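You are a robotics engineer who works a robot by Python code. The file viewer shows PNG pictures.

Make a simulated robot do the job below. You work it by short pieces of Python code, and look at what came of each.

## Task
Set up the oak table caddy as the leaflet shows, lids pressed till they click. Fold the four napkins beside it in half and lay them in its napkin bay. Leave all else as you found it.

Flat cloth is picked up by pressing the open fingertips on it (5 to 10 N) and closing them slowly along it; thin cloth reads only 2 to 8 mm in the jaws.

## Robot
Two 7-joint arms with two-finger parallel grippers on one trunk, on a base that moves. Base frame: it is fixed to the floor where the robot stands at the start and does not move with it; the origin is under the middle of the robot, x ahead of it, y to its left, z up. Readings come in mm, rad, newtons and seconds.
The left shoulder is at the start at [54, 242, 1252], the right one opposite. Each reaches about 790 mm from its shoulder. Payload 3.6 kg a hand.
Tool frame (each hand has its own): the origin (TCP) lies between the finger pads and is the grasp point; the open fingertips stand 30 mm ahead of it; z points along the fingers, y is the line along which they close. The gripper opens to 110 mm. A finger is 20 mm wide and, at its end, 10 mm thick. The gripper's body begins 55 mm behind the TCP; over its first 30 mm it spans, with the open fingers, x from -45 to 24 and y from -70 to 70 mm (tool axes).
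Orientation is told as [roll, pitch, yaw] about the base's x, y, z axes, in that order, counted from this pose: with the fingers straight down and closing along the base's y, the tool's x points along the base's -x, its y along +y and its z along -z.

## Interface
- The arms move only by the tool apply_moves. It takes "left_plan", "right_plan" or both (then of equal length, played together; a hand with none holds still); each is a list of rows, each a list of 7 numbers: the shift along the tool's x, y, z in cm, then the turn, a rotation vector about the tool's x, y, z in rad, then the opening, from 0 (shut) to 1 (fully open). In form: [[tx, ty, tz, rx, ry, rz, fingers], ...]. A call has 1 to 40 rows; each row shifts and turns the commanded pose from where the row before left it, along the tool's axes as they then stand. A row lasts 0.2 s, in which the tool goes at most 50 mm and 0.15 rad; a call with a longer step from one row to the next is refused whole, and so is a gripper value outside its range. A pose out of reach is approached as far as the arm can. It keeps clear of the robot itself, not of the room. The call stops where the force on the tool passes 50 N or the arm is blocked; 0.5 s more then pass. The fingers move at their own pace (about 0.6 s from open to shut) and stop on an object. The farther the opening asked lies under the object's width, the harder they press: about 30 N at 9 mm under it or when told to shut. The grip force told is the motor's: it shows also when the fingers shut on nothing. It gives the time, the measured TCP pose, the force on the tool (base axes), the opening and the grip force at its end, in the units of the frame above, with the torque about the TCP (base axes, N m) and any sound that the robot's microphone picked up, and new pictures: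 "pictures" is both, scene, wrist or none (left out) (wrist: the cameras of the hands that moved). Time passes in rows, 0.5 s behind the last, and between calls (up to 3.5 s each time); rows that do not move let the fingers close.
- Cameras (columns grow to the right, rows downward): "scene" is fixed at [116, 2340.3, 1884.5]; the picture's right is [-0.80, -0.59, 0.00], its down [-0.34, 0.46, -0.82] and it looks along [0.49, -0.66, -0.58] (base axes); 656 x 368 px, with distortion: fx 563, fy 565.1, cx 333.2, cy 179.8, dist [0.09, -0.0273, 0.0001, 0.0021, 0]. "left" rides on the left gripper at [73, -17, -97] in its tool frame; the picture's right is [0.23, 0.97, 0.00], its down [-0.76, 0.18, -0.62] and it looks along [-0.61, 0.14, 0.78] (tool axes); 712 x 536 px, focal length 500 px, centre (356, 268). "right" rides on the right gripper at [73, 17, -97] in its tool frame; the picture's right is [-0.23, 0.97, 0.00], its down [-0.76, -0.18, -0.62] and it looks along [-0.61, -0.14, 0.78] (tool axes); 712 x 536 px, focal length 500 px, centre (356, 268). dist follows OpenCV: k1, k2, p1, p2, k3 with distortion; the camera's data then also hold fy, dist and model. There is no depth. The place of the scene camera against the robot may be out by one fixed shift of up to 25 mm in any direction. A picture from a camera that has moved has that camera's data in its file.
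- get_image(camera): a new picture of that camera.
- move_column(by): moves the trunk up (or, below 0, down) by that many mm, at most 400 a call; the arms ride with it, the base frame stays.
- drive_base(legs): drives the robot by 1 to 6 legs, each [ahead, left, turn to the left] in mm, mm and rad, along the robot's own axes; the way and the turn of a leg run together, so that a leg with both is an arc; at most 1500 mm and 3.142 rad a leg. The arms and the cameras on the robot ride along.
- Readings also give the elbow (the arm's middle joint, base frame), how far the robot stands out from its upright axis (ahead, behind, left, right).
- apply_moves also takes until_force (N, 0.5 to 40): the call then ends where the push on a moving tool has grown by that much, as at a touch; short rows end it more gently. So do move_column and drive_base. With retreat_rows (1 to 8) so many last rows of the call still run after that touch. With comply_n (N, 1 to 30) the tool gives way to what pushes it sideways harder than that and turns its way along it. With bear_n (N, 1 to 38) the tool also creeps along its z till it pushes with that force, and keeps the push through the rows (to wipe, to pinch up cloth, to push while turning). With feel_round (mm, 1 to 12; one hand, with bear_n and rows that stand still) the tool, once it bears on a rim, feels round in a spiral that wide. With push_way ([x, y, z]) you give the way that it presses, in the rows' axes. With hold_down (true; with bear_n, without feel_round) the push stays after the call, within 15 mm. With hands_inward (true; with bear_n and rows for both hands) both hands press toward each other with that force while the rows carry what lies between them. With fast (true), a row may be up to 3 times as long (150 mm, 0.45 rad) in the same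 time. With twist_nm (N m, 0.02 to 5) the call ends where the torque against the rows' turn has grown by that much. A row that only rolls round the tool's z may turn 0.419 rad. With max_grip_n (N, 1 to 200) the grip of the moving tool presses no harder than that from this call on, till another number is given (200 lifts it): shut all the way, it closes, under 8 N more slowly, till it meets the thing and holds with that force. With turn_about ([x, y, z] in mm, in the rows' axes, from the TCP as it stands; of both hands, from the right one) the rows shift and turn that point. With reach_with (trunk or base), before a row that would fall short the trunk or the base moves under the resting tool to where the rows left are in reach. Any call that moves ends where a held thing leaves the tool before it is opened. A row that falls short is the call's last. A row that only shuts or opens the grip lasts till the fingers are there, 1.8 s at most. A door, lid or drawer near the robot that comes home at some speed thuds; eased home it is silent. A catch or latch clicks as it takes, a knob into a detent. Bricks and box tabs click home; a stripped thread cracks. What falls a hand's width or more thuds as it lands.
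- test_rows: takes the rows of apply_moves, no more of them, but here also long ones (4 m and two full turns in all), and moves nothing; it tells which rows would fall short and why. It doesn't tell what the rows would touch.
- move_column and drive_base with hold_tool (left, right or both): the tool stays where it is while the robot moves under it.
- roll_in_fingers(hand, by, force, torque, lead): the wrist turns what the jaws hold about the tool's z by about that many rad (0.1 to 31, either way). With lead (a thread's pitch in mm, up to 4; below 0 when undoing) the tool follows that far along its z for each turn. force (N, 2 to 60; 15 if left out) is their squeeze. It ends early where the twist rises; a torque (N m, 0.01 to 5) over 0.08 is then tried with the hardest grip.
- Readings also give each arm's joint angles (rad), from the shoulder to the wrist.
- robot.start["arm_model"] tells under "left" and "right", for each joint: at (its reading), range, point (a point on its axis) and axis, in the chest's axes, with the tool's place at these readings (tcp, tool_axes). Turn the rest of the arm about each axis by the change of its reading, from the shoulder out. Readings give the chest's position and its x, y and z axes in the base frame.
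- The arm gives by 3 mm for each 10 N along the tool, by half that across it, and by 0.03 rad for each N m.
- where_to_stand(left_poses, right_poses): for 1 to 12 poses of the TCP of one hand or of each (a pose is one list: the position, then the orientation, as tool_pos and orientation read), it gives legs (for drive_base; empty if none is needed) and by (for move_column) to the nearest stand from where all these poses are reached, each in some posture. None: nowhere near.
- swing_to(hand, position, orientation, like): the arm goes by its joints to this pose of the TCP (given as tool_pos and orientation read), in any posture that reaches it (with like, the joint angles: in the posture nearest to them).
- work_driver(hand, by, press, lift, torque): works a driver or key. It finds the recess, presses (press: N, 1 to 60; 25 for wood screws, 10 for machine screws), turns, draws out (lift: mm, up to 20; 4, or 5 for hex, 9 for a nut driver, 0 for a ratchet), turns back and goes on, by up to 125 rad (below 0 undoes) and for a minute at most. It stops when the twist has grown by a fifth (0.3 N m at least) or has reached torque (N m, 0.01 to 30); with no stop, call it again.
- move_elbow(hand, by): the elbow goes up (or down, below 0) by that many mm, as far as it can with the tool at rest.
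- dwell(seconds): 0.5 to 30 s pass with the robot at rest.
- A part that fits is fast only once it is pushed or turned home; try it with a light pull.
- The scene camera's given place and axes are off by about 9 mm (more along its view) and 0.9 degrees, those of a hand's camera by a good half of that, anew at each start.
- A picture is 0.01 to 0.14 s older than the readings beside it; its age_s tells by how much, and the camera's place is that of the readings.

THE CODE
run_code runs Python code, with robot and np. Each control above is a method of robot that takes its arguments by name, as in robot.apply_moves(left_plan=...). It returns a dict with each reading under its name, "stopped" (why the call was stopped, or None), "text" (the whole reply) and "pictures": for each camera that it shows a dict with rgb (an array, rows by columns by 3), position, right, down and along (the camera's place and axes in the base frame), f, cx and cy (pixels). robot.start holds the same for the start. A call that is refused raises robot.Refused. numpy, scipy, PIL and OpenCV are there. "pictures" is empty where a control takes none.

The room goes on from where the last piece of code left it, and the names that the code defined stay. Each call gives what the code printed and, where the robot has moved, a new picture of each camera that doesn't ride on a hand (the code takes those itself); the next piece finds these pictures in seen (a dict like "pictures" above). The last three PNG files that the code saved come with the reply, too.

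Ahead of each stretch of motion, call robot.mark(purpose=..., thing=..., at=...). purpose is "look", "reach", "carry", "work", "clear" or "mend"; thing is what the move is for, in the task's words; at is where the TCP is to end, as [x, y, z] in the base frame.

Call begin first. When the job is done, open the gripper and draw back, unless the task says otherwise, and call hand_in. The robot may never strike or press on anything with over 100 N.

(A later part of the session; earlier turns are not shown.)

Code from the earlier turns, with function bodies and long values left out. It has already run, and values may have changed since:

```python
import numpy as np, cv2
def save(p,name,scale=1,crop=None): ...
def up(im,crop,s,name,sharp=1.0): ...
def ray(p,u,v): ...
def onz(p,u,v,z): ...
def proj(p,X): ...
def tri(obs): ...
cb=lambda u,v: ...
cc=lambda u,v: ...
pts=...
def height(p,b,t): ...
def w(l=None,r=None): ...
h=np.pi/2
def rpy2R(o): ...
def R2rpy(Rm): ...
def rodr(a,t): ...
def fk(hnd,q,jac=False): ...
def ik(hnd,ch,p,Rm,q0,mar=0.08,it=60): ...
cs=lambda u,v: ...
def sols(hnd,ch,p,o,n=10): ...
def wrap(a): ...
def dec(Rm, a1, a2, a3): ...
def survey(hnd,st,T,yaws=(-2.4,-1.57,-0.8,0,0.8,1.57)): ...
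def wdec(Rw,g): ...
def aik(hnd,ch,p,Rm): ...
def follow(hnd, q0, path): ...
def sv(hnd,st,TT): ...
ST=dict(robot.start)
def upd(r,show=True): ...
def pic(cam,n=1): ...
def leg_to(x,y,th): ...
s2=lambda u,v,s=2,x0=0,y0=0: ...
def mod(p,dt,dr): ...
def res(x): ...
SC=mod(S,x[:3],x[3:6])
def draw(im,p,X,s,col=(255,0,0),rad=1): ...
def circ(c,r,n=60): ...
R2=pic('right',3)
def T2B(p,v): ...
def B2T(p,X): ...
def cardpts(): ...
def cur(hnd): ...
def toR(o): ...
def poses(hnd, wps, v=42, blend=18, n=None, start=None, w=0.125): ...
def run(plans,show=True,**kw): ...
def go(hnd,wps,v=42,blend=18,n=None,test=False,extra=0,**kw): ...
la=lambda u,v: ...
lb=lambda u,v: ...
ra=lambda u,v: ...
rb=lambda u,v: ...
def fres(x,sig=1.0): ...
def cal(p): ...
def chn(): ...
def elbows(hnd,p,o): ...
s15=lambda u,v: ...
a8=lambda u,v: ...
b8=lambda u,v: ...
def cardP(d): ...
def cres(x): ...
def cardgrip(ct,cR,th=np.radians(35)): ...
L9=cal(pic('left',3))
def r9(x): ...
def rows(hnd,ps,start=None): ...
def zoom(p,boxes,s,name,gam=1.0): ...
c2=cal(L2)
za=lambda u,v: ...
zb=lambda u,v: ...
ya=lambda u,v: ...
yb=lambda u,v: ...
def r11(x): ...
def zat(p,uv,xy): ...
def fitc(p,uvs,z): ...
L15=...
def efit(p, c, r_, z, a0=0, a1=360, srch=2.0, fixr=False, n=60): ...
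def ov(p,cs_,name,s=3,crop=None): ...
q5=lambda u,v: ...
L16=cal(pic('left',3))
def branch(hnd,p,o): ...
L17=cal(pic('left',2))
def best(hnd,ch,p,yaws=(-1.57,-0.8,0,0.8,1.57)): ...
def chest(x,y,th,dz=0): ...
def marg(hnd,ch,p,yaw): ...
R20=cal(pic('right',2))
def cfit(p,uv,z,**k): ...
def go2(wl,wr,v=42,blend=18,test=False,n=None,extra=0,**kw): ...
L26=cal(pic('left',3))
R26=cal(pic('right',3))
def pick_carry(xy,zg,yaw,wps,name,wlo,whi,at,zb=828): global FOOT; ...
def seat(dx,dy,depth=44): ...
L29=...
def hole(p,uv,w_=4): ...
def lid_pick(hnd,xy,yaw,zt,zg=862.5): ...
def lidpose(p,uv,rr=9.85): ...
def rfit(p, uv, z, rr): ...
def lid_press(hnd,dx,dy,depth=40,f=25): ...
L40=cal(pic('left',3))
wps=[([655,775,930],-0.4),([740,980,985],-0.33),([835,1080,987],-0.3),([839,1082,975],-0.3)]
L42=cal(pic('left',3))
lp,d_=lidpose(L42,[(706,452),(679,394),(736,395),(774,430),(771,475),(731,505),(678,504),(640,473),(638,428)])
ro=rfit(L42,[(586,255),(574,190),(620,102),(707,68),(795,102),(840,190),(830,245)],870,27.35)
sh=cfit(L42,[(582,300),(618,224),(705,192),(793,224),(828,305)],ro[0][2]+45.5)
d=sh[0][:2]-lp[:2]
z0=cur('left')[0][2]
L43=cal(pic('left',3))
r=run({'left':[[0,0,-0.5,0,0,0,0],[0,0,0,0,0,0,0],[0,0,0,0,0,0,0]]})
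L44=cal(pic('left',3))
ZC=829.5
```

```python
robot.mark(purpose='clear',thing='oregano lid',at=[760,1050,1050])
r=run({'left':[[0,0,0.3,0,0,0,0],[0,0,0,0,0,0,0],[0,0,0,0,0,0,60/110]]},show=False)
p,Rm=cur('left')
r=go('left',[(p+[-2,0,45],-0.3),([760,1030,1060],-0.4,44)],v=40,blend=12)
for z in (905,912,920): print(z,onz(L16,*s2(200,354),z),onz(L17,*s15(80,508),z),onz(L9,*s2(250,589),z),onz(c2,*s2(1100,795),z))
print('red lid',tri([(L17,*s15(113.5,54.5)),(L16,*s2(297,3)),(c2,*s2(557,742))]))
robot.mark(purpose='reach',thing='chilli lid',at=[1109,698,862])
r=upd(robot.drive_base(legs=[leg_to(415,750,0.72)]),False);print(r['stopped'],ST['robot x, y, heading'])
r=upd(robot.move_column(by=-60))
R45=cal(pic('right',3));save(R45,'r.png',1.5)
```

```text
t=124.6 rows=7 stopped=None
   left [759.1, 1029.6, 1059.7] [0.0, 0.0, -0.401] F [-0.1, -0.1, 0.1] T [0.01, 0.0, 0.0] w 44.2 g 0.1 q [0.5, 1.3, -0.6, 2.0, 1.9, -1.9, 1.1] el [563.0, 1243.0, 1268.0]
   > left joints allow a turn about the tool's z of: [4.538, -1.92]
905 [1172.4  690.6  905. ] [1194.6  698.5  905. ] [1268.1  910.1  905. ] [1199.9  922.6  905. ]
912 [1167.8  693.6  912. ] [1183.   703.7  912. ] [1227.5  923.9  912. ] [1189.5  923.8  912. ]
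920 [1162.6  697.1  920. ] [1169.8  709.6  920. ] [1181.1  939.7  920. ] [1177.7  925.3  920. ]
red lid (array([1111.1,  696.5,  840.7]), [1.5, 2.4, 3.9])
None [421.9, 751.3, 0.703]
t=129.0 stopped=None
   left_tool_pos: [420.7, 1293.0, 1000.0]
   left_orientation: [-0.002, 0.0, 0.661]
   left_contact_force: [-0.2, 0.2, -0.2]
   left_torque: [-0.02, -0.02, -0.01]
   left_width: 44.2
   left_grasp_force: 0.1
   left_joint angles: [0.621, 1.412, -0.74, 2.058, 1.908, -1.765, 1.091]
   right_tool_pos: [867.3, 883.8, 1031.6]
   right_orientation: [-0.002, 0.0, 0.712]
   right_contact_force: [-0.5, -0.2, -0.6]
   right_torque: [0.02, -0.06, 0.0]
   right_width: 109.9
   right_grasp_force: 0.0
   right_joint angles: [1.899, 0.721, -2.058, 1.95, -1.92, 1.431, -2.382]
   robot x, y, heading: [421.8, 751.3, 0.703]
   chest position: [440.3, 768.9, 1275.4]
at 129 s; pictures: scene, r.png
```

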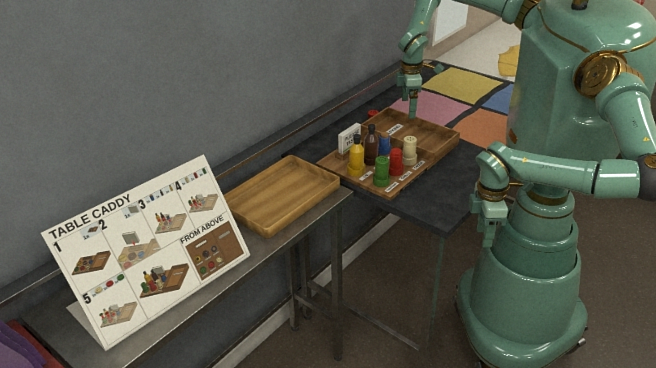

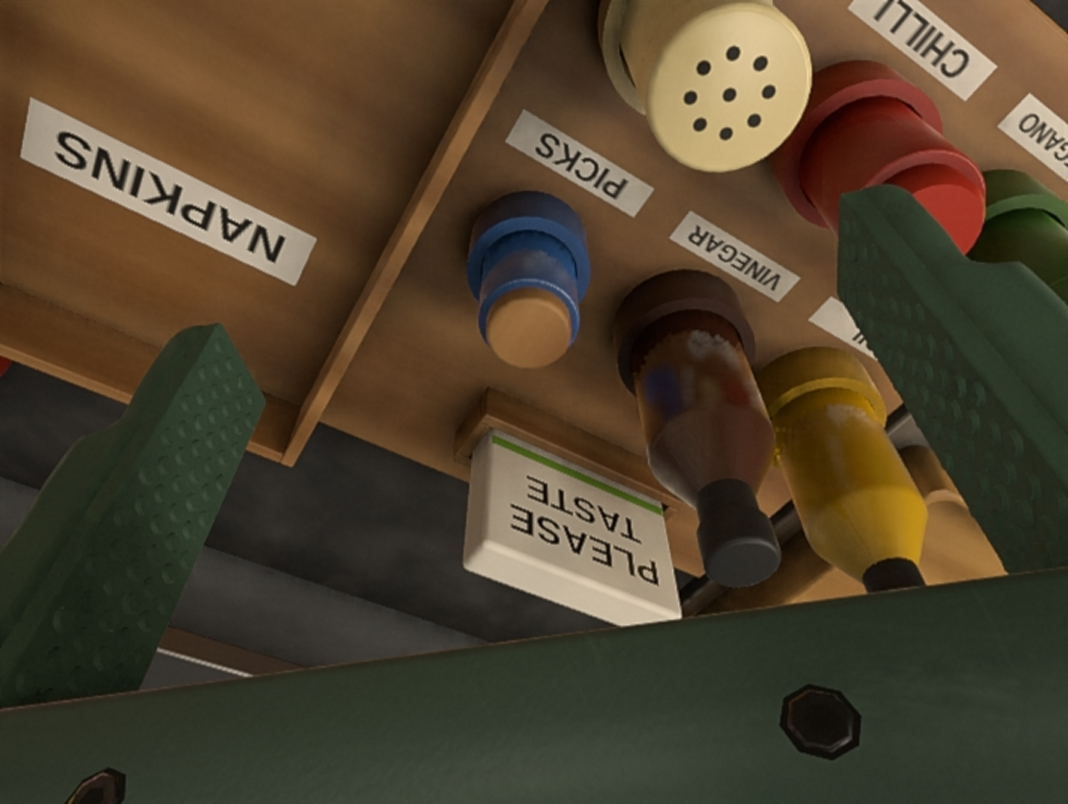

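```python
Rl=rpy2R([0,-0.17,-0.03]);Rl2=rpy2R([0,-0.17,0.35])
wps=[([1020,740,985],[0,-0.14,0.1],66),([1098,698,920],Rl)]
go('right',wps+[([1105,698,863],Rl),([1100,700,950],Rl),([840,860,1010],Rl2),([830,1003,990],Rl2),([830,1003,946],Rl2)],test=True)
r=go('right',wps,v=38)
R46=cal(pic('right',3));save(R46,'r.png',2)
```

```text
every row is in reach
t=132.3 rows=11 stopped=None
   right [1098.3, 698.7, 918.5] [-0.003, -0.171, -0.024] F [-0.2, -0.2, -0.5] T [0.03, -0.05, 0.01] w 66.7 g 0.2 q [1.6, 1.1, -2.1, 1.4, -2.0, 1.1, -2.3] el [912.0, 506.0, 1256.0]
   > right joints allow a turn about the tool's z of: [5.411, -0.698]
at 132 s; pictures: scene, r.png
```

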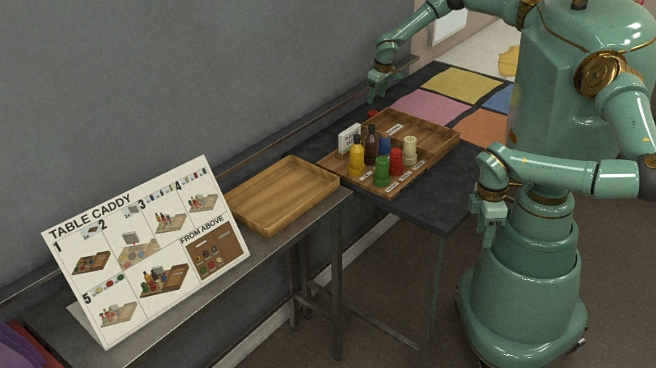

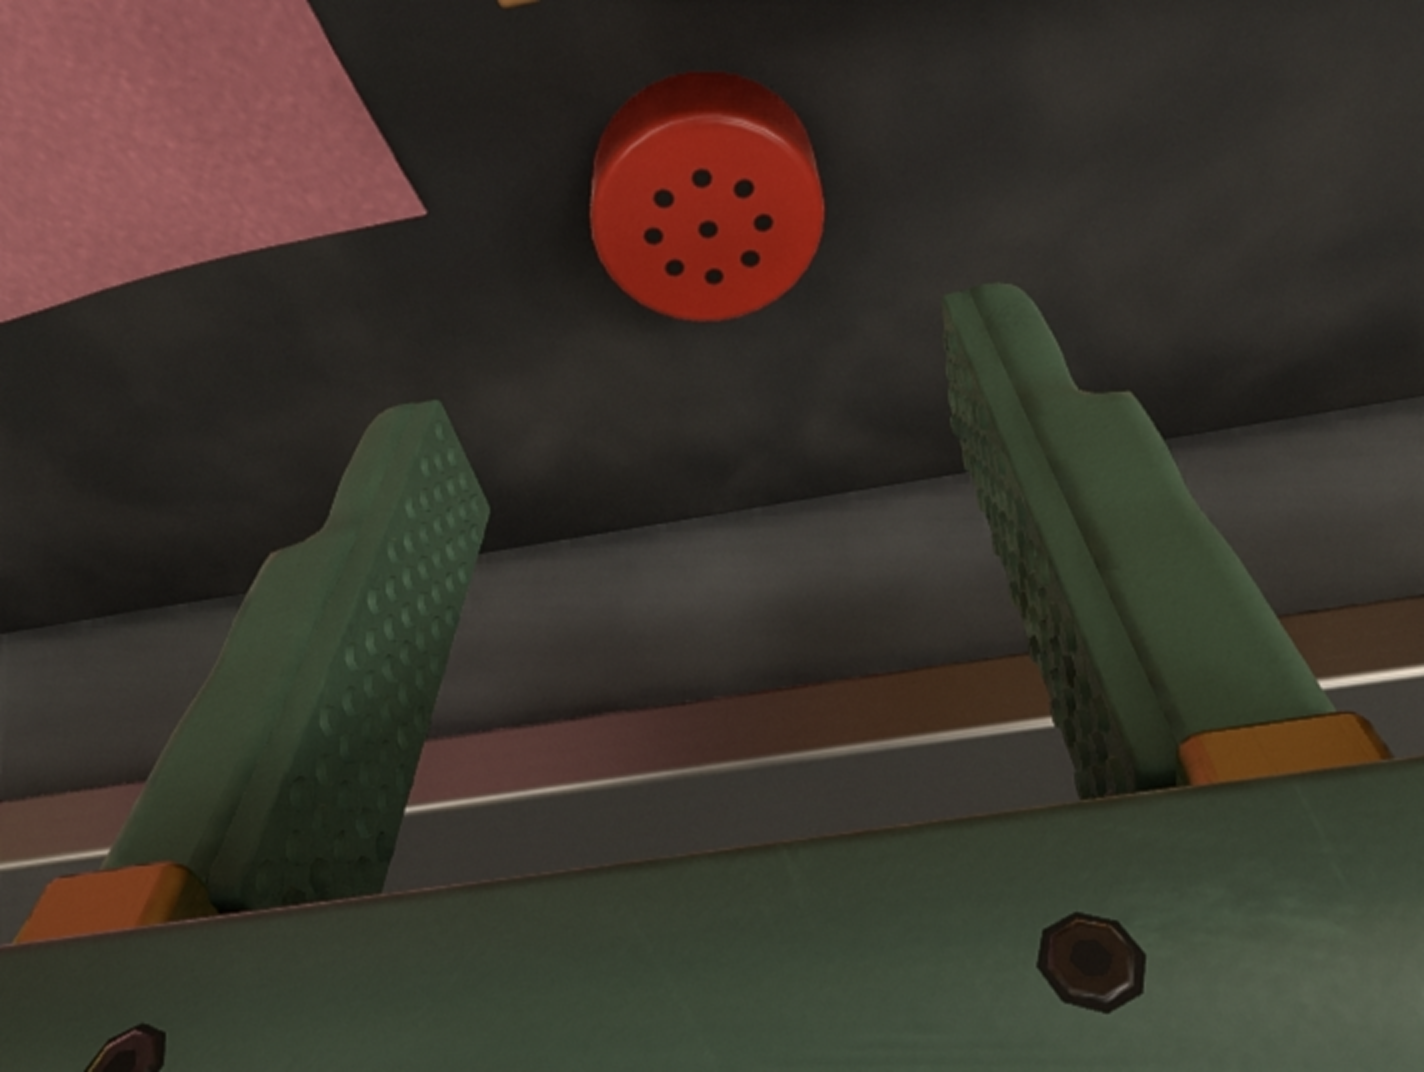

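```python
lp,d_=lidpose(R46,[(708,229),(702,178),(744,188),(763,222),(750,258),(714,276),(674,267),(653,236),(663,198)]);print(lp,d_)
print(cfit(R46,[(600,150),(640,95),(706,71),(770,92),(810,140)],lp[2]-15.3))
for z in (915,920,925): print('ledge',onz(R46,*s2(720,765),z))
print('pink FL',onz(R46,*s2(428,213),lp[2]-14))
gp=lp+[0,0,-8]-Rl[:,2]*26.5;print(gp,gp+Rl@[10,0,30],gp+Rl@[-45,0,-55])
```

```text
[1105.6  700.7  840. ] [9.8 9.9 9.9 9.8 9.8 9.9 9.9 9.8]
(array([1105.6,  700.6,  824.7]), 21.1, 0.05)
ledge [1160.4  686.4  915. ]
ledge [1151.5  688.3  920. ]
ledge [1142.6  690.3  925. ]
pink FL [1096.6  648.8  826. ]
[1101.1  700.8  858.1] [1096.3  701.   826.8] [1136.1  699.8  919.9]
at 132 s; pictures: none, as the robot has not moved
```

```python
gp=gp+[0,0,1]
r=go('right',[(gp+[0,0,38],Rl),(gp,Rl)],v=18,blend=6)
r=run({'right':[[0,0,0,0,0,0,0.0]]})
R47=cal(pic('right',2));save(R47,'a.png',1.5)
assert 36<ST['right_width']<45
robot.mark(purpose='carry',thing='chilli lid',at=[830,1003,946])
wps=[(gp+[-8,0,85],Rl),([900,800,990],[0,-0.17,0.2]),([825,930,995],Rl2),([829,1002,992],Rl2),([829,1002,975],Rl2)]
go('right',wps,test=True)
r=go('right',wps,v=38,blend=16)
R48=cal(pic('right',3));save(R48,'r.png',2)
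```

```text
t=133.9 rows=6 stopped=None
   right [1101.4, 701.3, 858.7] [0.0, -0.164, -0.033] F [-0.3, -0.2, -0.5] T [0.04, -0.06, 0.01] w 66.7 g 0.2 q [1.5, 1.0, -2.1, 1.3, -1.9, 1.0, -2.3] el [915.0, 532.0, 1223.0]
   > right joints allow a turn about the tool's z of: [5.411, -0.698]
t=134.8 rows=1 stopped=None
   right [1100.9, 701.0, 859.3] [0.003, -0.169, -0.033] F [-0.6, -0.2, 1.5] T [-0.1, 0.0, -0.01] w 40.3 g 29.6 q [1.5, 1.0, -2.1, 1.3, -1.9, 0.9, -2.3] el [915.0, 531.0, 1223.0]
   > right joints allow a turn about the tool's z of: [5.411, -0.698]
every row is in reach
t=139.2 rows=17 stopped=None
   right [830.4, 1002.5, 974.9] [0.001, -0.171, 0.346] F [-0.3, -0.1, 0.0] T [0.01, -0.04, 0.01] w 40.3 g 29.7 q [1.7, 0.3, -2.0, 1.7, -2.2, 1.4, -1.8] el [893.0, 740.0, 1274.0]
   > right joints allow a turn about the tool's z of: [5.236, -1.222]
at 139 s; pictures: scene, a.png, r.png
```

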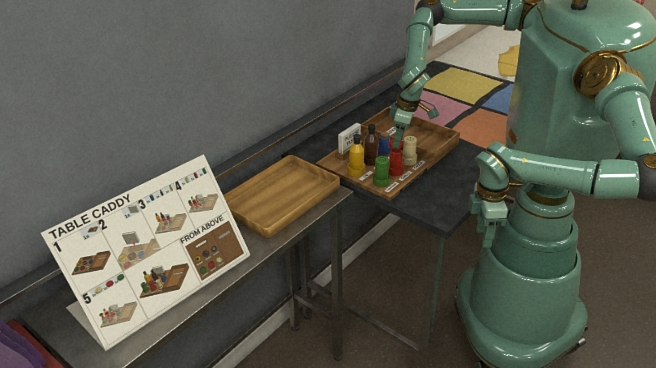

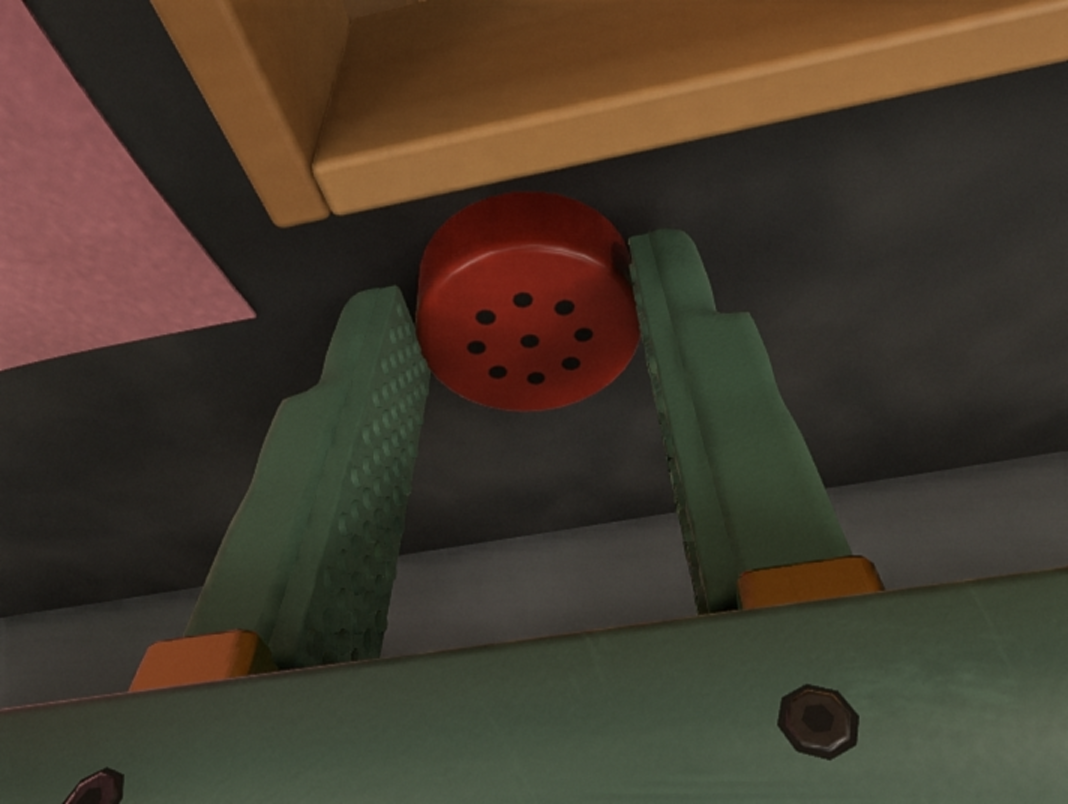

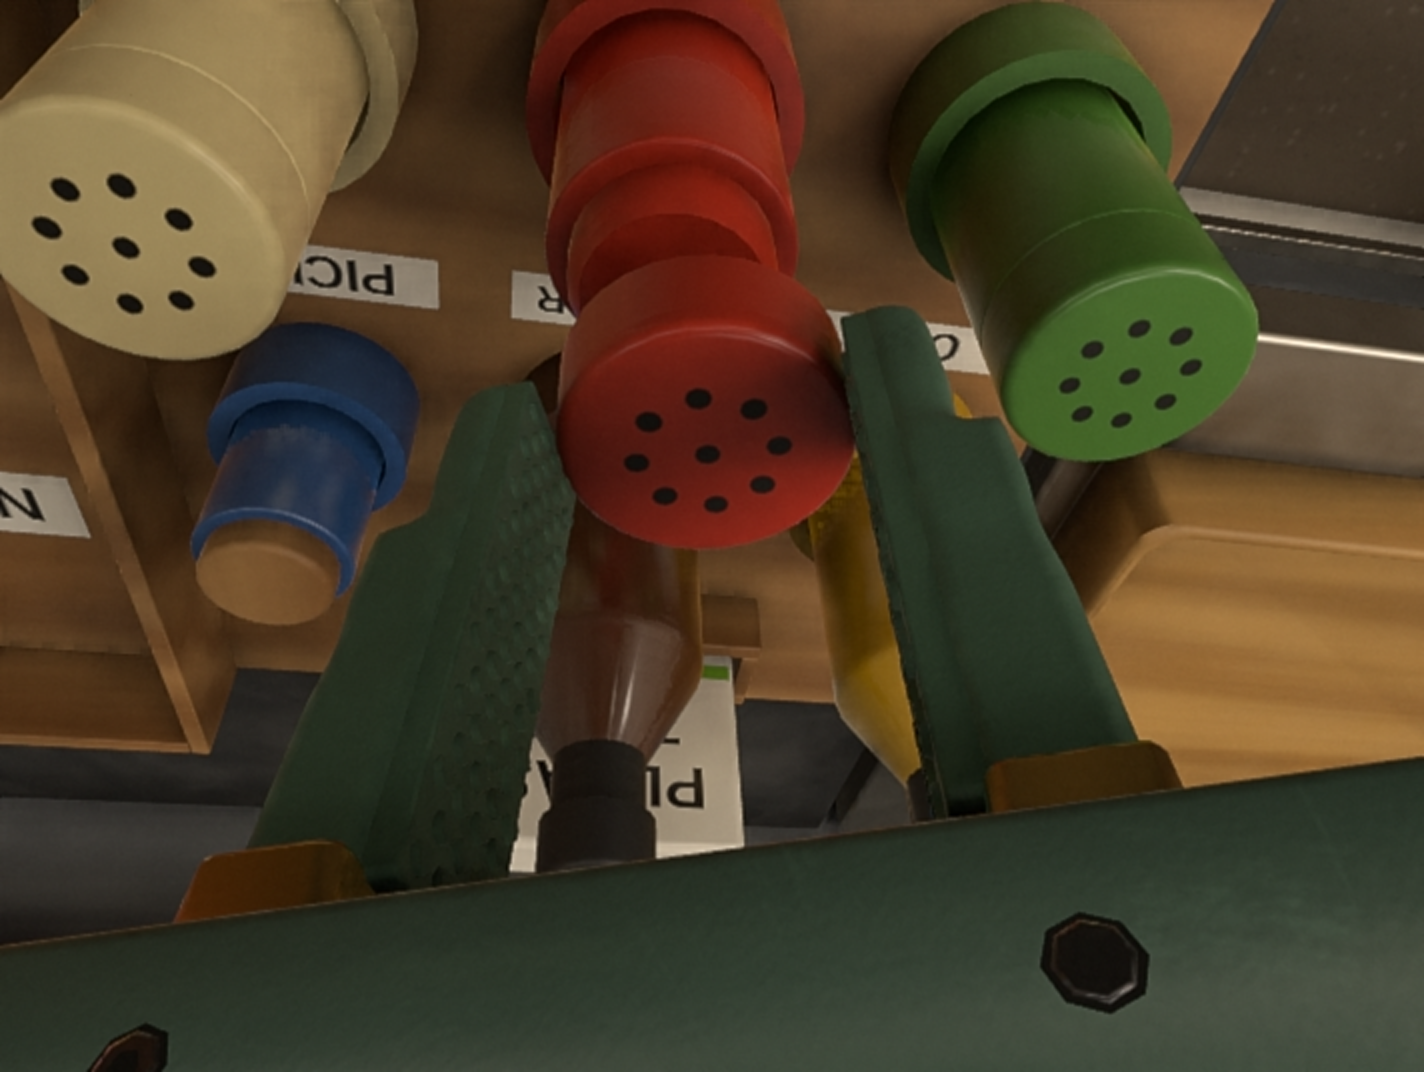

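```python
lp,d_=lidpose(R48,[(707,454),(698,399),(754,409),(779,445),(762,484),(716,504),(665,495),(637,462),(649,422)]);print(lp,d_,B2T(R48,lp))
lg,d_=lidpose(R48,[(1130,376),(1139,329),(1181,335),(1190,367),(1166,401),(1121,420),(1082,414),(1070,385),(1092,349)]);print('green',lg,d_)
lc,d_=lidpose(R48,[(125,247),(121,185),(178,219),(202,267),(181,300),(130,303),(75,274),(47,227),(65,189)]);print('cream',lc,d_,(lg+lc)/2)
zt=(lg[2]+lc[2])/2
for dz in (-1.5,0,1.5):
    print(dz,'shoulder',cfit(R48,[(546,240),(580,170),(668,137),(755,165),(796,230)],zt-15.5+dz),'top',cfit(R48,[(580,280),(610,232),(672,213),(730,226),(762,258)],zt-3.5+dz),'ring',cfit(R48,[(546,175),(527,105),(545,45),(790,50),(804,110),(792,170)],zt-59.5+dz)[:2])
```

```text
[ 833.7 1004.6  957. ] [9.9 9.9 9.8 9.8 9.9 9.9 9.8 9.8] [[-0.7  0.8 18.3]]
green [ 837.6 1077.   927.6] [9.8 9.9 9.8 9.8 9.9 9.9 9.8 9.8]
cream [827.6 922.8 929. ] [9.9 9.9 9.9 9.8 9.9 9.9 9.8 9.8] [832.6 999.9 928.3]
-1.5 shoulder (array([ 834.3, 1000.3,  911.3]), 20.94, 0.1) top (array([ 832.5, 1000.3,  923.3]), 14.69, 0.05) ring (array([832.3, 999.6, 867.3]), 26.81)
0 shoulder (array([ 833.3, 1000.1,  912.8]), 20.7, 0.1) top (array([ 831.5, 1000.2,  924.8]), 14.53, 0.05) ring (array([831.6, 999.5, 868.8]), 26.6)
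1.5 shoulder (array([ 832.3, 1000. ,  914.3]), 20.47, 0.09) top (array([ 830.5, 1000.1,  926.3]), 14.36, 0.05) ring (array([830.9, 999.4, 870.3]), 26.39)
at 139 s; pictures: none, as the robot has not moved
```

```python
robot.mark(purpose='work',thing='chilli lid',at=[830,998,946])
z0=cur('right')[0][2]
r=lid_press('right',0.0,-4.3)
R49=cal(pic('right',3))
if 'snap' in r['text']:
    up_=(cur('right')[0][2]-(z0-40)+4) if r['stopped'] is None else 5
    v_=cur('right')[1].T@np.array([0,0,up_/10])
    r=run({'right':[[*(v_*.55),0,0,0,0],[*(v_*.45),0,0,0,0],[0]*7,[0]*7]})
R50=cal(pic('right',3));save(np.hstack([R49['rgb'][:300,230:490],R50['rgb'][:300,230:490]]),'r.png',2.5)
```

```text
t=142.6 rows=13 stopped=stopped in row 13 (right hand): the force on the tool changed by as much as was asked; the commanded pose now lies on the row's line, as far along as the tool got
   right [830.3, 999.3, 947.2] [0.002, -0.174, 0.345] F [-0.8, -0.9, 3.5] T [-0.05, -0.02, -0.01] w 40.3 g 29.8 q [1.6, 0.3, -2.0, 1.6, -2.2, 1.4, -1.8] el [891.0, 742.0, 1257.0]
   > right joints allow a turn about the tool's z of: [5.236, -1.396]
   > heard: snap
   > stopped in row 13 (right hand): the force on the tool changed by as much as was asked; the commanded pose now lies on the row's line, as far along as the tool got
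t=143.5 rows=4 stopped=None
   right [830.6, 999.0, 949.7] [0.002, -0.173, 0.345] F [-0.6, 0.3, -1.4] T [-0.08, -0.01, -0.01] w 40.3 g 29.8 q [1.6, 0.3, -2.0, 1.6, -2.2, 1.4, -1.8] el [892.0, 741.0, 1259.0]
   > right joints allow a turn about the tool's z of: [5.236, -1.396]
at 144 s; pictures: scene, r.png
```

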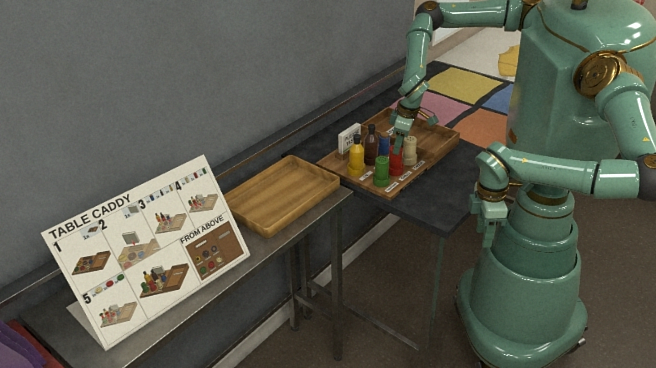

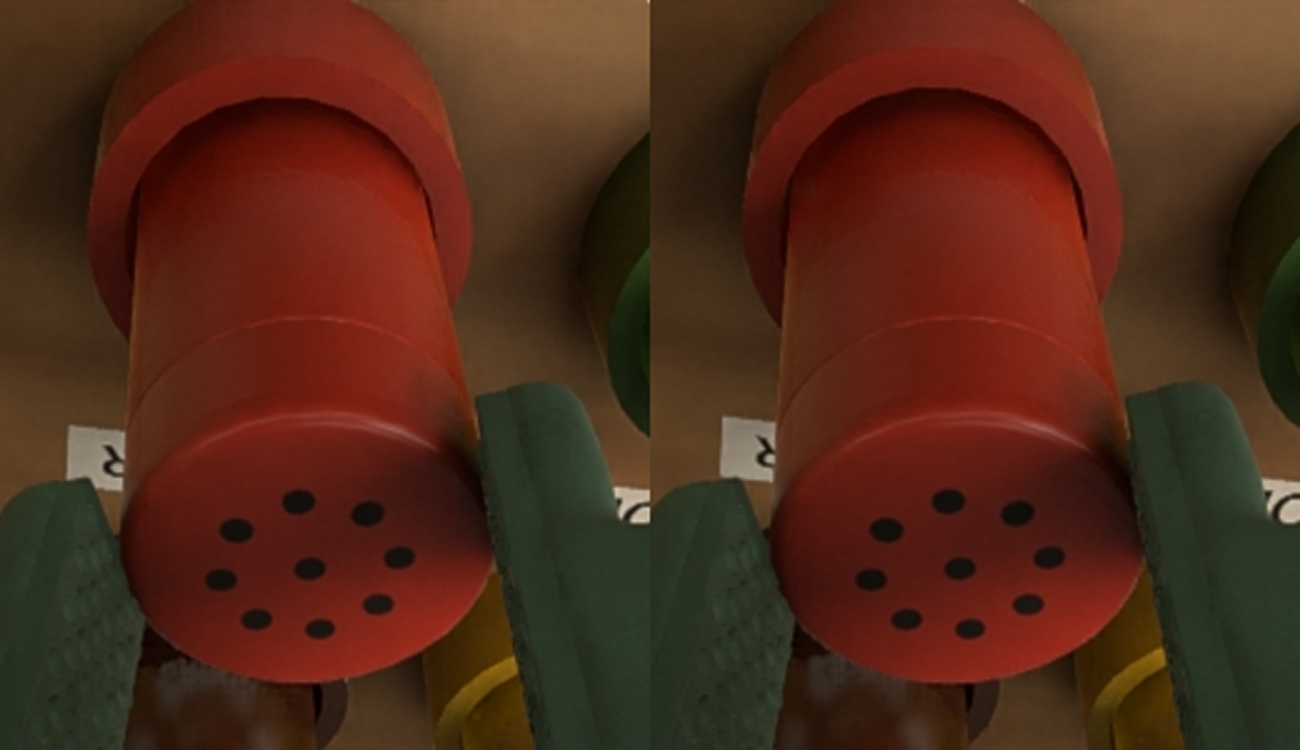

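```python
NAP={'pink':np.array([961,537.5]),'orange':np.array([685,554.]),'blue':np.array([669,287.]),'yellow':np.array([946,270.])}
AY=-0.07;ex=np.array([np.cos(AY),np.sin(AY)]);ey=np.array([-ex[1],ex[0]])
def margR(hnd,ch,p,Rm):
    Q,M,El,D=aik(hnd,ch,p,Rm)
    if not len(Q): return -1
    k=(np.sign(Q[:,5])==(-1 if hnd=='left' else 1))&(Q[:,1]<h+0.3)&(El[:,2]>1070)
    return min(M[k].max(),(600-D)/100) if k.any() else -1
def baym(st):
    ch=chest(*st);m=[]
    for hnd,x_ in(('left',803),('right',1003)):
        m.append(min(margR(hnd,ch,[x_,y_,z_],rpy2R([ro,0,-0.05])) for y_,z_,ro in[(850,1030,0.0),(855,985,0.0),(740,880,0.35),(720,960,0.2)]))
    return m
B=[]
for Y in (520,570,620,670,720):
    for th in (0.3,0.45,0.6,0.75):
        for dz in (-10,20):
            m=baym((425,Y,th,dz));B.append((min(m),(425,Y,th,dz),np.round(m,2)))
for b in sorted(B,key=lambda t:-t[0])[:8]: print(b[1],b[2])
print(rpy2R([0.35,0,0])[:,2])
```

```text
(425, 720, 0.3, -10) [0.1 0.2]
(425, 670, 0.45, -10) [0.1 0.3]
(425, 720, 0.3, 20) [0.1 0.1]
(425, 670, 0.45, 20) [0.1 0.2]
(425, 620, 0.6, -10) [0.1 0.3]
(425, 620, 0.6, 20) [0.1 0.2]
(425, 570, 0.75, -10) [0.  0.3]
(425, 570, 0.75, 20) [0.  0.2]
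[ 0.   0.3 -0.9]
at 144 s; pictures: none, as the robot has not moved
```

```python
np.set_printoptions(precision=2,suppress=True)
def det(hnd,ch,p,Rm):
    Q,M,El,D=aik(hnd,ch,p,Rm)
    if not len(Q): return 'out D=%d'%D
    k=(np.sign(Q[:,5])==(-1 if hnd=='left' else 1))&(Q[:,1]<h+0.3)
    if not k.any(): return 'none D=%d'%D
    i=np.argmax(M[k]);return '%s m=%.2f D=%d el=%s'%(Q[k][i].round(1),M[k][i],D,El[k][i].round())
LAY=[(850,1030,0.0),(855,985,0.0),(740,880,0.35),(720,960,0.2)]
for st,far in[((425,670,0.45,0),'right'),((425,800,-0.45,0),'left')]:
    ch=chest(*st);print(st)
    for hnd in('left','right'):
        for y_,z_,ro in LAY: print('  ',hnd,y_,z_,det(hnd,ch,[1003 if hnd==far else 803,y_,z_],rpy2R([ro,0,-0.05])))
B=[]
for Y in (640,680,720,760,800,840):
    for th in (-0.6,-0.45,-0.3,-0.15,0,0.15,0.3,0.45):
        for far in('left','right'):
            ch=chest(425,Y,th,0);m=[min(margR(hnd,ch,[1003 if hnd==far else 803,y_,z_],rpy2R([ro,0,-0.05])) for y_,z_,ro in LAY) for hnd in('left','right')]
            B.append((min(m),(425,Y,th,far),np.round(m,2)))
for b in sorted(B,key=lambda t:-t[0])[:12]: print(b[1],b[2])
```

```text
(425, 670, 0.45, 0)
   left 850 1030 [ 1.6  0.2 -1.6  1.7  2.1 -1.9  1.6] m=0.62 D=439 el=[ 630. 1082. 1229.]
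   left 855 985 [ 1.4  0.2 -1.6  1.7  2.  -1.9  1.6] m=0.63 D=444 el=[ 623. 1081. 1183.]
   left 740 880 [ 1.1 -0.3 -1.6  1.2  1.6 -2.3  1.8] m=0.12 D=528 el=[ 638.  913. 1092.]
   left 720 960 [ 1.3 -0.2 -1.6  1.4  1.9 -2.2  1.9] m=0.15 D=500 el=[ 665.  938. 1154.]
   right 850 1030 [ 1.7  0.2 -1.7  0.9 -2.   1.7 -2.4] m=0.55 D=566 el=[ 869.  595. 1251.]
   right 855 985 [ 1.5  0.1 -1.6  0.8 -2.2  1.8 -2.5] m=0.52 D=573 el=[ 861.  605. 1208.]
   right 740 880 [ 1.4  0.6 -1.8  1.4 -1.8  1.  -2.2] m=0.77 D=504 el=[ 881.  439. 1177.]
   right 720 960 [ 1.6  0.7 -1.8  1.5 -1.9  1.3 -2.2] m=0.77 D=481 el=[ 888.  428. 1226.]
(425, 800, -0.45, 0)
   left 850 1030 [ 1.4  0.9 -1.2  1.7  2.1 -2.1  1.8] m=0.78 D=448 el=[ 867. 1104. 1195.]
   left 855 985 [ 1.3  0.9 -1.2  1.6  2.  -2.   1.7] m=0.88 D=452 el=[ 861. 1107. 1174.]
   left 740 880 [ 1.3  0.3 -1.6  0.9  1.8 -2.   1.8] m=0.66 D=562 el=[ 862.  915. 1144.]
   left 720 960 [ 1.5  0.4 -1.6  1.2  2.  -2.   1.8] m=0.77 D=535 el=[ 882.  942. 1191.]
   right 850 1030 out D=524
   right 855 985 out D=531
   right 740 880 [ 1.2  0.1 -1.6  1.5 -2.3  1.4 -2.6] m=0.45 D=486 el=[ 621.  451. 1100.]
   right 720 960 [ 1.4  0.1 -1.6  1.6 -2.3  1.6 -2.5] m=0.45 D=462 el=[ 645.  439. 1164.]
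(425, 720, 0.3, 'right') [0.13 0.21]
(425, 680, 0.45, 'right') [0.09 0.33]
(425, 760, 0.15, 'right') [0.17 0.08]
(425, 840, -0.45, 'left') [0.14 0.07]
(425, 840, 0, 'right') [0.06 0.12]
(425, 640, 0.45, 'right') [0.21 0.06]
(425, 800, -0.3, 'left') [0.03 0.11]
(425, 800, 0.15, 'right') [0.03 0.29]
(425, 720, -0.15, 'left') [0.1  0.02]
(425, 640, -0.6, 'left') [ 0.63 -1.  ]
(425, 640, -0.6, 'right') [-1 -1]
(425, 640, -0.45, 'left') [ 0.74 -1.  ]
at 144 s; pictures: none, as the robot has not moved
```

```python
BS=(425,650,0.45,0)
def pickm(nm,mode,st,zs=(859,1030)):
    c=NAP[nm];ch=chest(*st)
    if mode=='F1': P={'left':c-100*ex,'right':c+100*ex};yaw=AY
    else: P={'left':c+100*ey,'right':c-100*ey};yaw=AY-h
    if np.hypot(*(np.array(st[:2])-[550,150]))<320: return -1
    if min(np.hypot(*(v-st[:2])) for v in P.values())<(310 if mode=='F1' else 280): return -1
    return min(margR(hnd,ch,[*P[hnd],z],rpy2R([0,0,yaw])) for hnd in P for z in zs)
for nm in NAP:
    for mode in('F1','F3'):
        B=[]
        for X in (200,275,350,425):
            for Y in (250,325,400,475,550,625):
                for th in (-0.3,0,0.25,0.45):
                    m=pickm(nm,mode,(X,Y,th,0))
                    if m>0: B.append((min(m,0.3)-np.hypot(X-425,Y-650)/3000-abs(th-0.45)/10,(X,Y,th),round(m,2)))
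        print(nm,mode,[b[1:] for b in sorted(B,key=lambda t:-t[0])[:4]])
```

```text
pink F1 [((425, 475, 0.45), np.float64(0.14)), ((425, 550, 0.25), np.float64(0.04))]
pink F3 [((425, 550, 0), np.float64(0.49)), ((425, 475, 0), np.float64(0.45)), ((425, 625, 0), np.float64(0.23)), ((425, 625, -0.3), np.float64(0.12))]
orange F1 [((275, 475, 0.45), np.float64(0.45)), ((275, 550, 0.25), np.float64(0.42)), ((200, 475, 0.45), np.float64(0.32)), ((275, 625, 0), np.float64(0.43))]
orange F3 [((275, 550, 0.25), np.float64(0.29)), ((275, 625, 0), np.float64(0.44)), ((275, 475, 0.25), np.float64(0.43)), ((275, 400, 0.45), np.float64(0.43))]
blue F1 [((275, 400, 0), np.float64(0.28)), ((200, 250, 0.25), np.float64(0.41)), ((200, 400, 0), np.float64(0.28)), ((275, 400, -0.3), np.float64(0.29))]
blue F3 [((350, 550, -0.3), np.float64(0.42)), ((275, 475, 0), np.float64(0.32)), ((275, 550, -0.3), np.float64(0.45)), ((350, 475, -0.3), np.float64(0.36))]
yellow F1 []
yellow F3 [((425, 475, -0.3), np.float64(0.26))]
at 144 s; pictures: none, as the robot has not moved
```

```python
np.set_printoptions(precision=1,suppress=True)
robot.mark(purpose='clear',thing='chilli lid',at=[810,960,1015])
v_=cur('right')[1].T@np.array([0,0,-0.25])
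r=run({'right':[[*v_,0,0,0,0],[0]*7,[0,0,0,0,0,0,58/110]]},show=False)
p,Rm=cur('right')
r=go('right',[(p+[-5,0,45],Rm),([835,900,1020],[0,0,0.2],44)],v=40,blend=12)
S50=cal(pic('scene',6))
robot.mark(purpose='reach',thing='orange napkin',at=[785,547,859])
r=upd(robot.drive_base(legs=[leg_to(272,490,0.45)]),False);print(r['stopped'],ST['robot x, y, heading'])
r=upd(robot.move_column(by=-20))
up(S50['rgb'],(300,90,480,210),7,'a.png',0.5)
c=NAP['orange']
wl=[([520,760,985],0.15),([*(c-125*ex),975],AY,44)];wr=[([*(c+75*ex),975],AY,44)]
go2(wl+[([*(c-100*ex),859],AY)],wr+[([*(c+100*ex),859],AY)],test=True)
```

```text
t=146.1 rows=6 stopped=None
   right [834.5, 899.4, 1021.1] [0.005, 0.0, 0.204] F [-0.4, 0.0, -0.4] T [0.01, -0.04, 0.01] w 43.9 g 0.0 q [1.8, 0.7, -2.0, 2.0, -2.0, 1.5, -1.8] el [923.0, 637.0, 1301.0]
   > right joints allow a turn about the tool's z of: [5.236, -1.222]
None [271.2, 486.9, 0.452]
t=149.6 stopped=None
   left_tool_pos: [408.8, 1011.3, 979.6]
   left_orientation: [0.0, 0.0, 0.407]
   left_contact_force: [-0.2, -0.2, 0.0]
   left_torque: [0.03, -0.02, 0.0]
   left_width: 44.2
   left_grasp_force: 0.1
   left_joint angles: [0.616, 1.429, -0.738, 2.072, 1.895, -1.74, 1.086]
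   right_tool_pos: [709.6, 525.5, 1001.2]
   right_orientation: [0.004, 0.0, -0.052]
   right_contact_force: [0.0, 0.0, -0.4]
   right_torque: [0.0, 0.01, 0.01]
   right_width: 43.9
   right_grasp_force: 0.1
   right_joint angles: [1.792, 0.677, -1.941, 2.0, -2.035, 1.499, -1.763]
   robot x, y, heading: [271.4, 487.2, 0.452]
   chest position: [299.4, 501.1, 1257.0]
every row is in reach
at 150 s; pictures: scene, a.png
```

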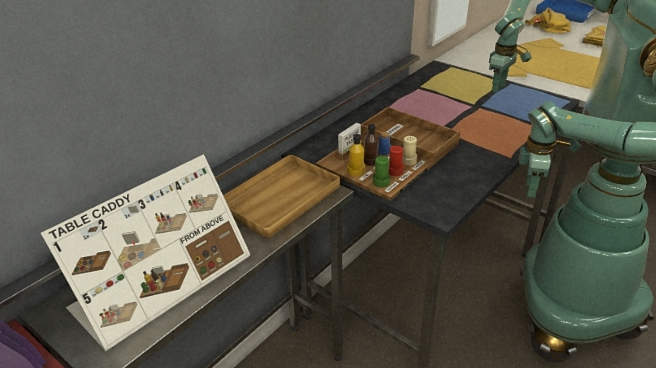

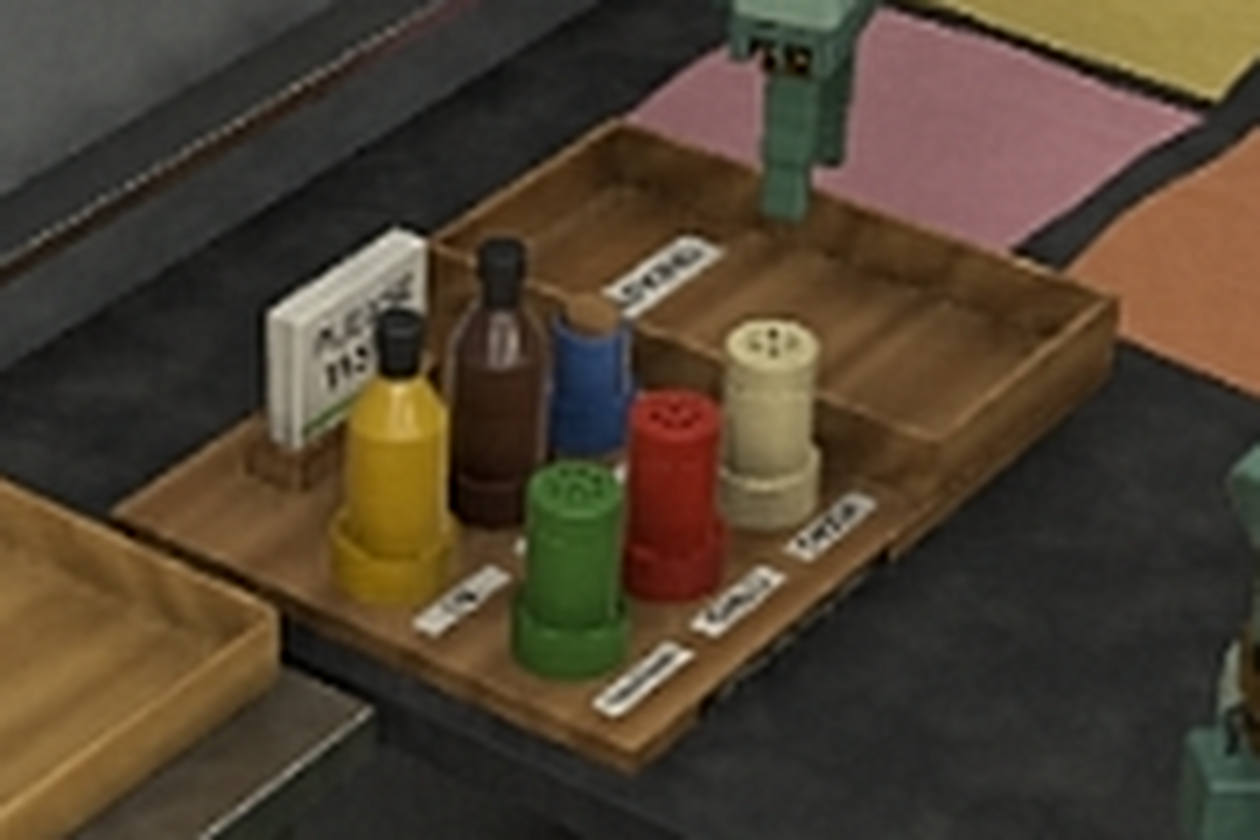

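```python
wl=[([530,760,980],0.15),([*(c-118*ex),965],AY,44)];wr=[([*(c+82*ex),965],AY,44)]
r=go2(wl,wr,v=42)
L51=cal(pic('left',3));R51=cal(pic('right',3));save(L51,'l.png',1.5);save(R51,'r.png',1.5)
```

```text
t=153.4 rows=14 stopped=None
   left [568.2, 562.4, 965.5] [-0.003, 0.002, -0.067] F [0.0, 0.0, -0.2] T [0.0, 0.0, 0.0] w 44.2 g 0.0 q [1.1, 0.0, -1.4, 1.9, 1.9, -2.3, 2.1] el [461.0, 824.0, 1090.0]
   right [766.6, 547.0, 963.8] [-0.002, 0.003, -0.068] F [-0.6, 0.0, -0.5] T [0.0, -0.07, 0.0] w 43.9 g 0.2 q [1.7, 0.6, -2.0, 1.7, -2.0, 1.4, -1.9] el [737.0, 278.0, 1255.0]
   > left joints allow a turn about the tool's z of: [5.236, -1.047]
   > right joints allow a turn about the tool's z of: [5.411, -1.047]
at 153 s; pictures: scene, l.png, r.png
```

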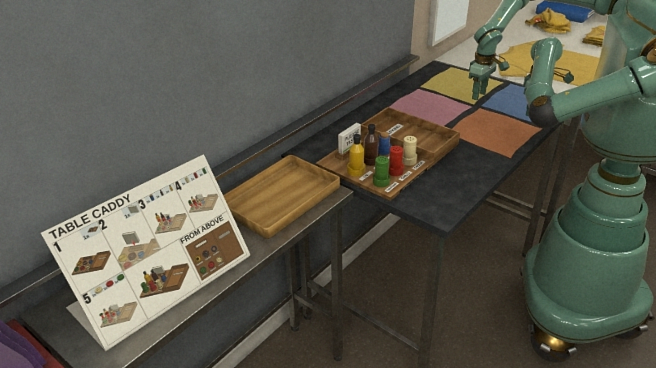

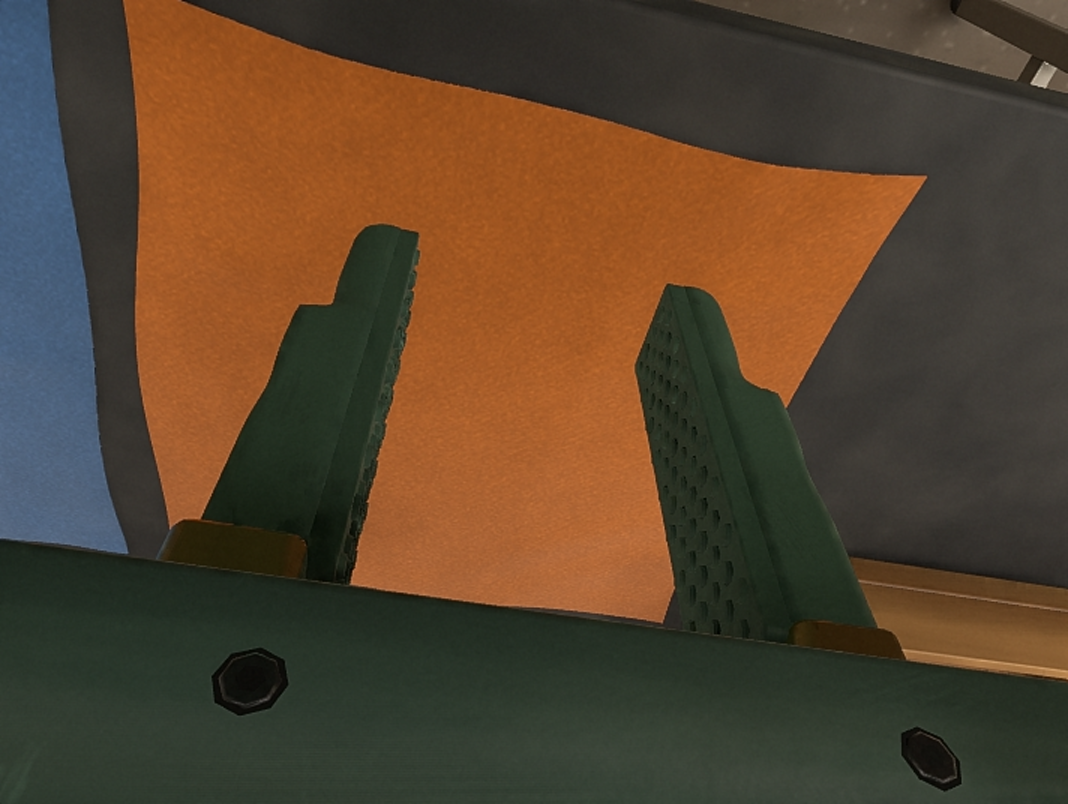

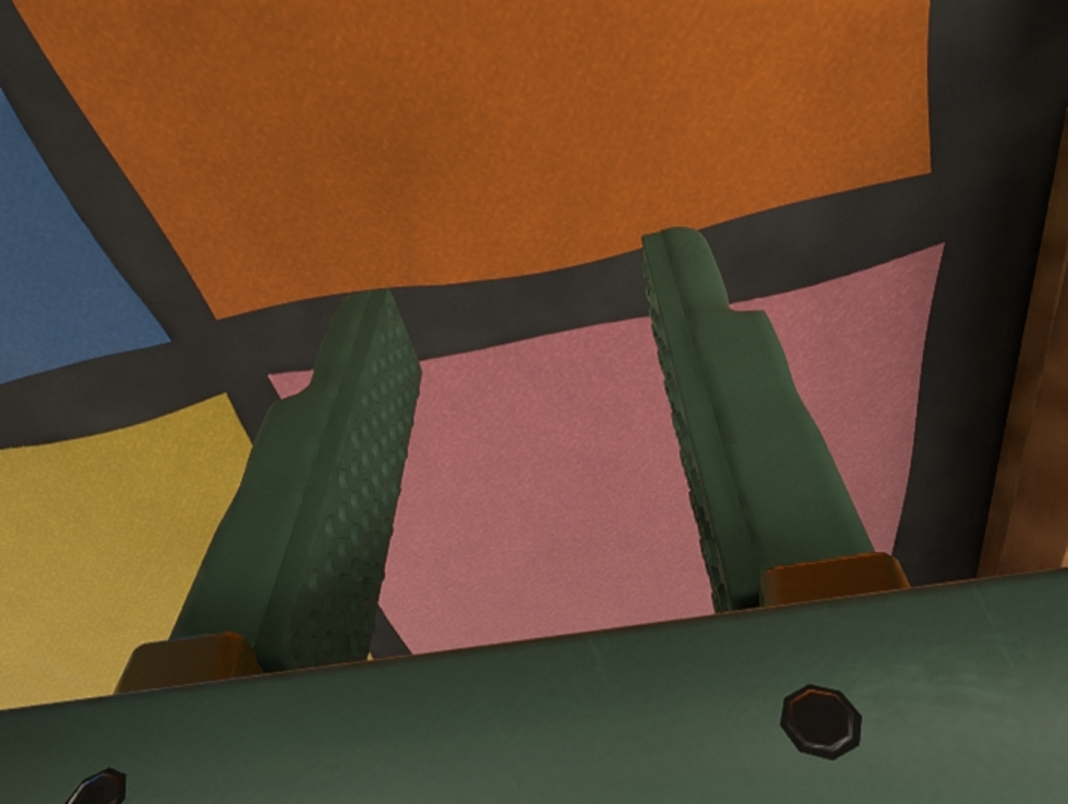

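```python
def ortho(p,z,x0,x1,y0,y1,s=2,grid=50,gam=0.85):
    xs=x1-(np.arange(int((x1-x0)*s))+.5)/s;ys=y1-(np.arange(int((y1-y0)*s))+.5)/s
    Yg,Xg=np.meshgrid(ys,xs);Pp=np.c_[Xg.ravel(),Yg.ravel(),np.full(Xg.size,z)]
    uv=proj(p,Pp).astype(np.float32);uv[(Pp-p['position'])@p['along']<5]=-10
    g=(np.clip(p['rgb']/255.,0,1)**gam*255).astype(np.uint8)
    im=cv2.remap(g,uv[:,0].reshape(Xg.shape),uv[:,1].reshape(Xg.shape),cv2.INTER_CUBIC)
    if grid:
        o=im.copy()
        for X in range(int(np.ceil(x0/grid))*grid,int(x1),grid):
            v=int((x1-X)*s);cv2.line(o,(0,v),(im.shape[1],v),(255,255,255),1);cv2.putText(im,str(X),(2,v-2),0,0.45,(255,255,0),1)
        for Y in range(int(np.ceil(y0/grid))*grid,int(y1),grid):
            u=int((y1-Y)*s);cv2.line(o,(u,0),(u,im.shape[0]),(255,255,255),1);cv2.putText(im,str(Y),(u+2,12),0,0.45,(255,255,0),1)
        im=cv2.addWeighted(im,0.75,o,0.25,0)
    return im
save(np.hstack([ortho(L51,829,520,860,390,730),ortho(R51,827,520,860,390,730)]),'a.png')
print('L',[onz(L51,*s15(*u),829)[:2] for u in [(928,176),(124,0),(180,0),(530,101),(135,300),(790,405)]])
print('R',[onz(R51,*s15(*u),827)[:2] for u in [(932,172),(217,319),(560,267),(930,0),(17,0)]])
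```

```text
L [array([565.7, 691. ]), array([553.3, 443.8]), array([550.8, 459.3]), array([562.6, 560.4]), array([653.6, 430.2]), array([663.2, 681.7])]
R [array([818.9, 664.8]), array([801.6, 418.2]), array([817.3, 542.9]), array([767.4, 662.9]), array([694.4, 421.4])]
at 153 s; pictures: a.png
```

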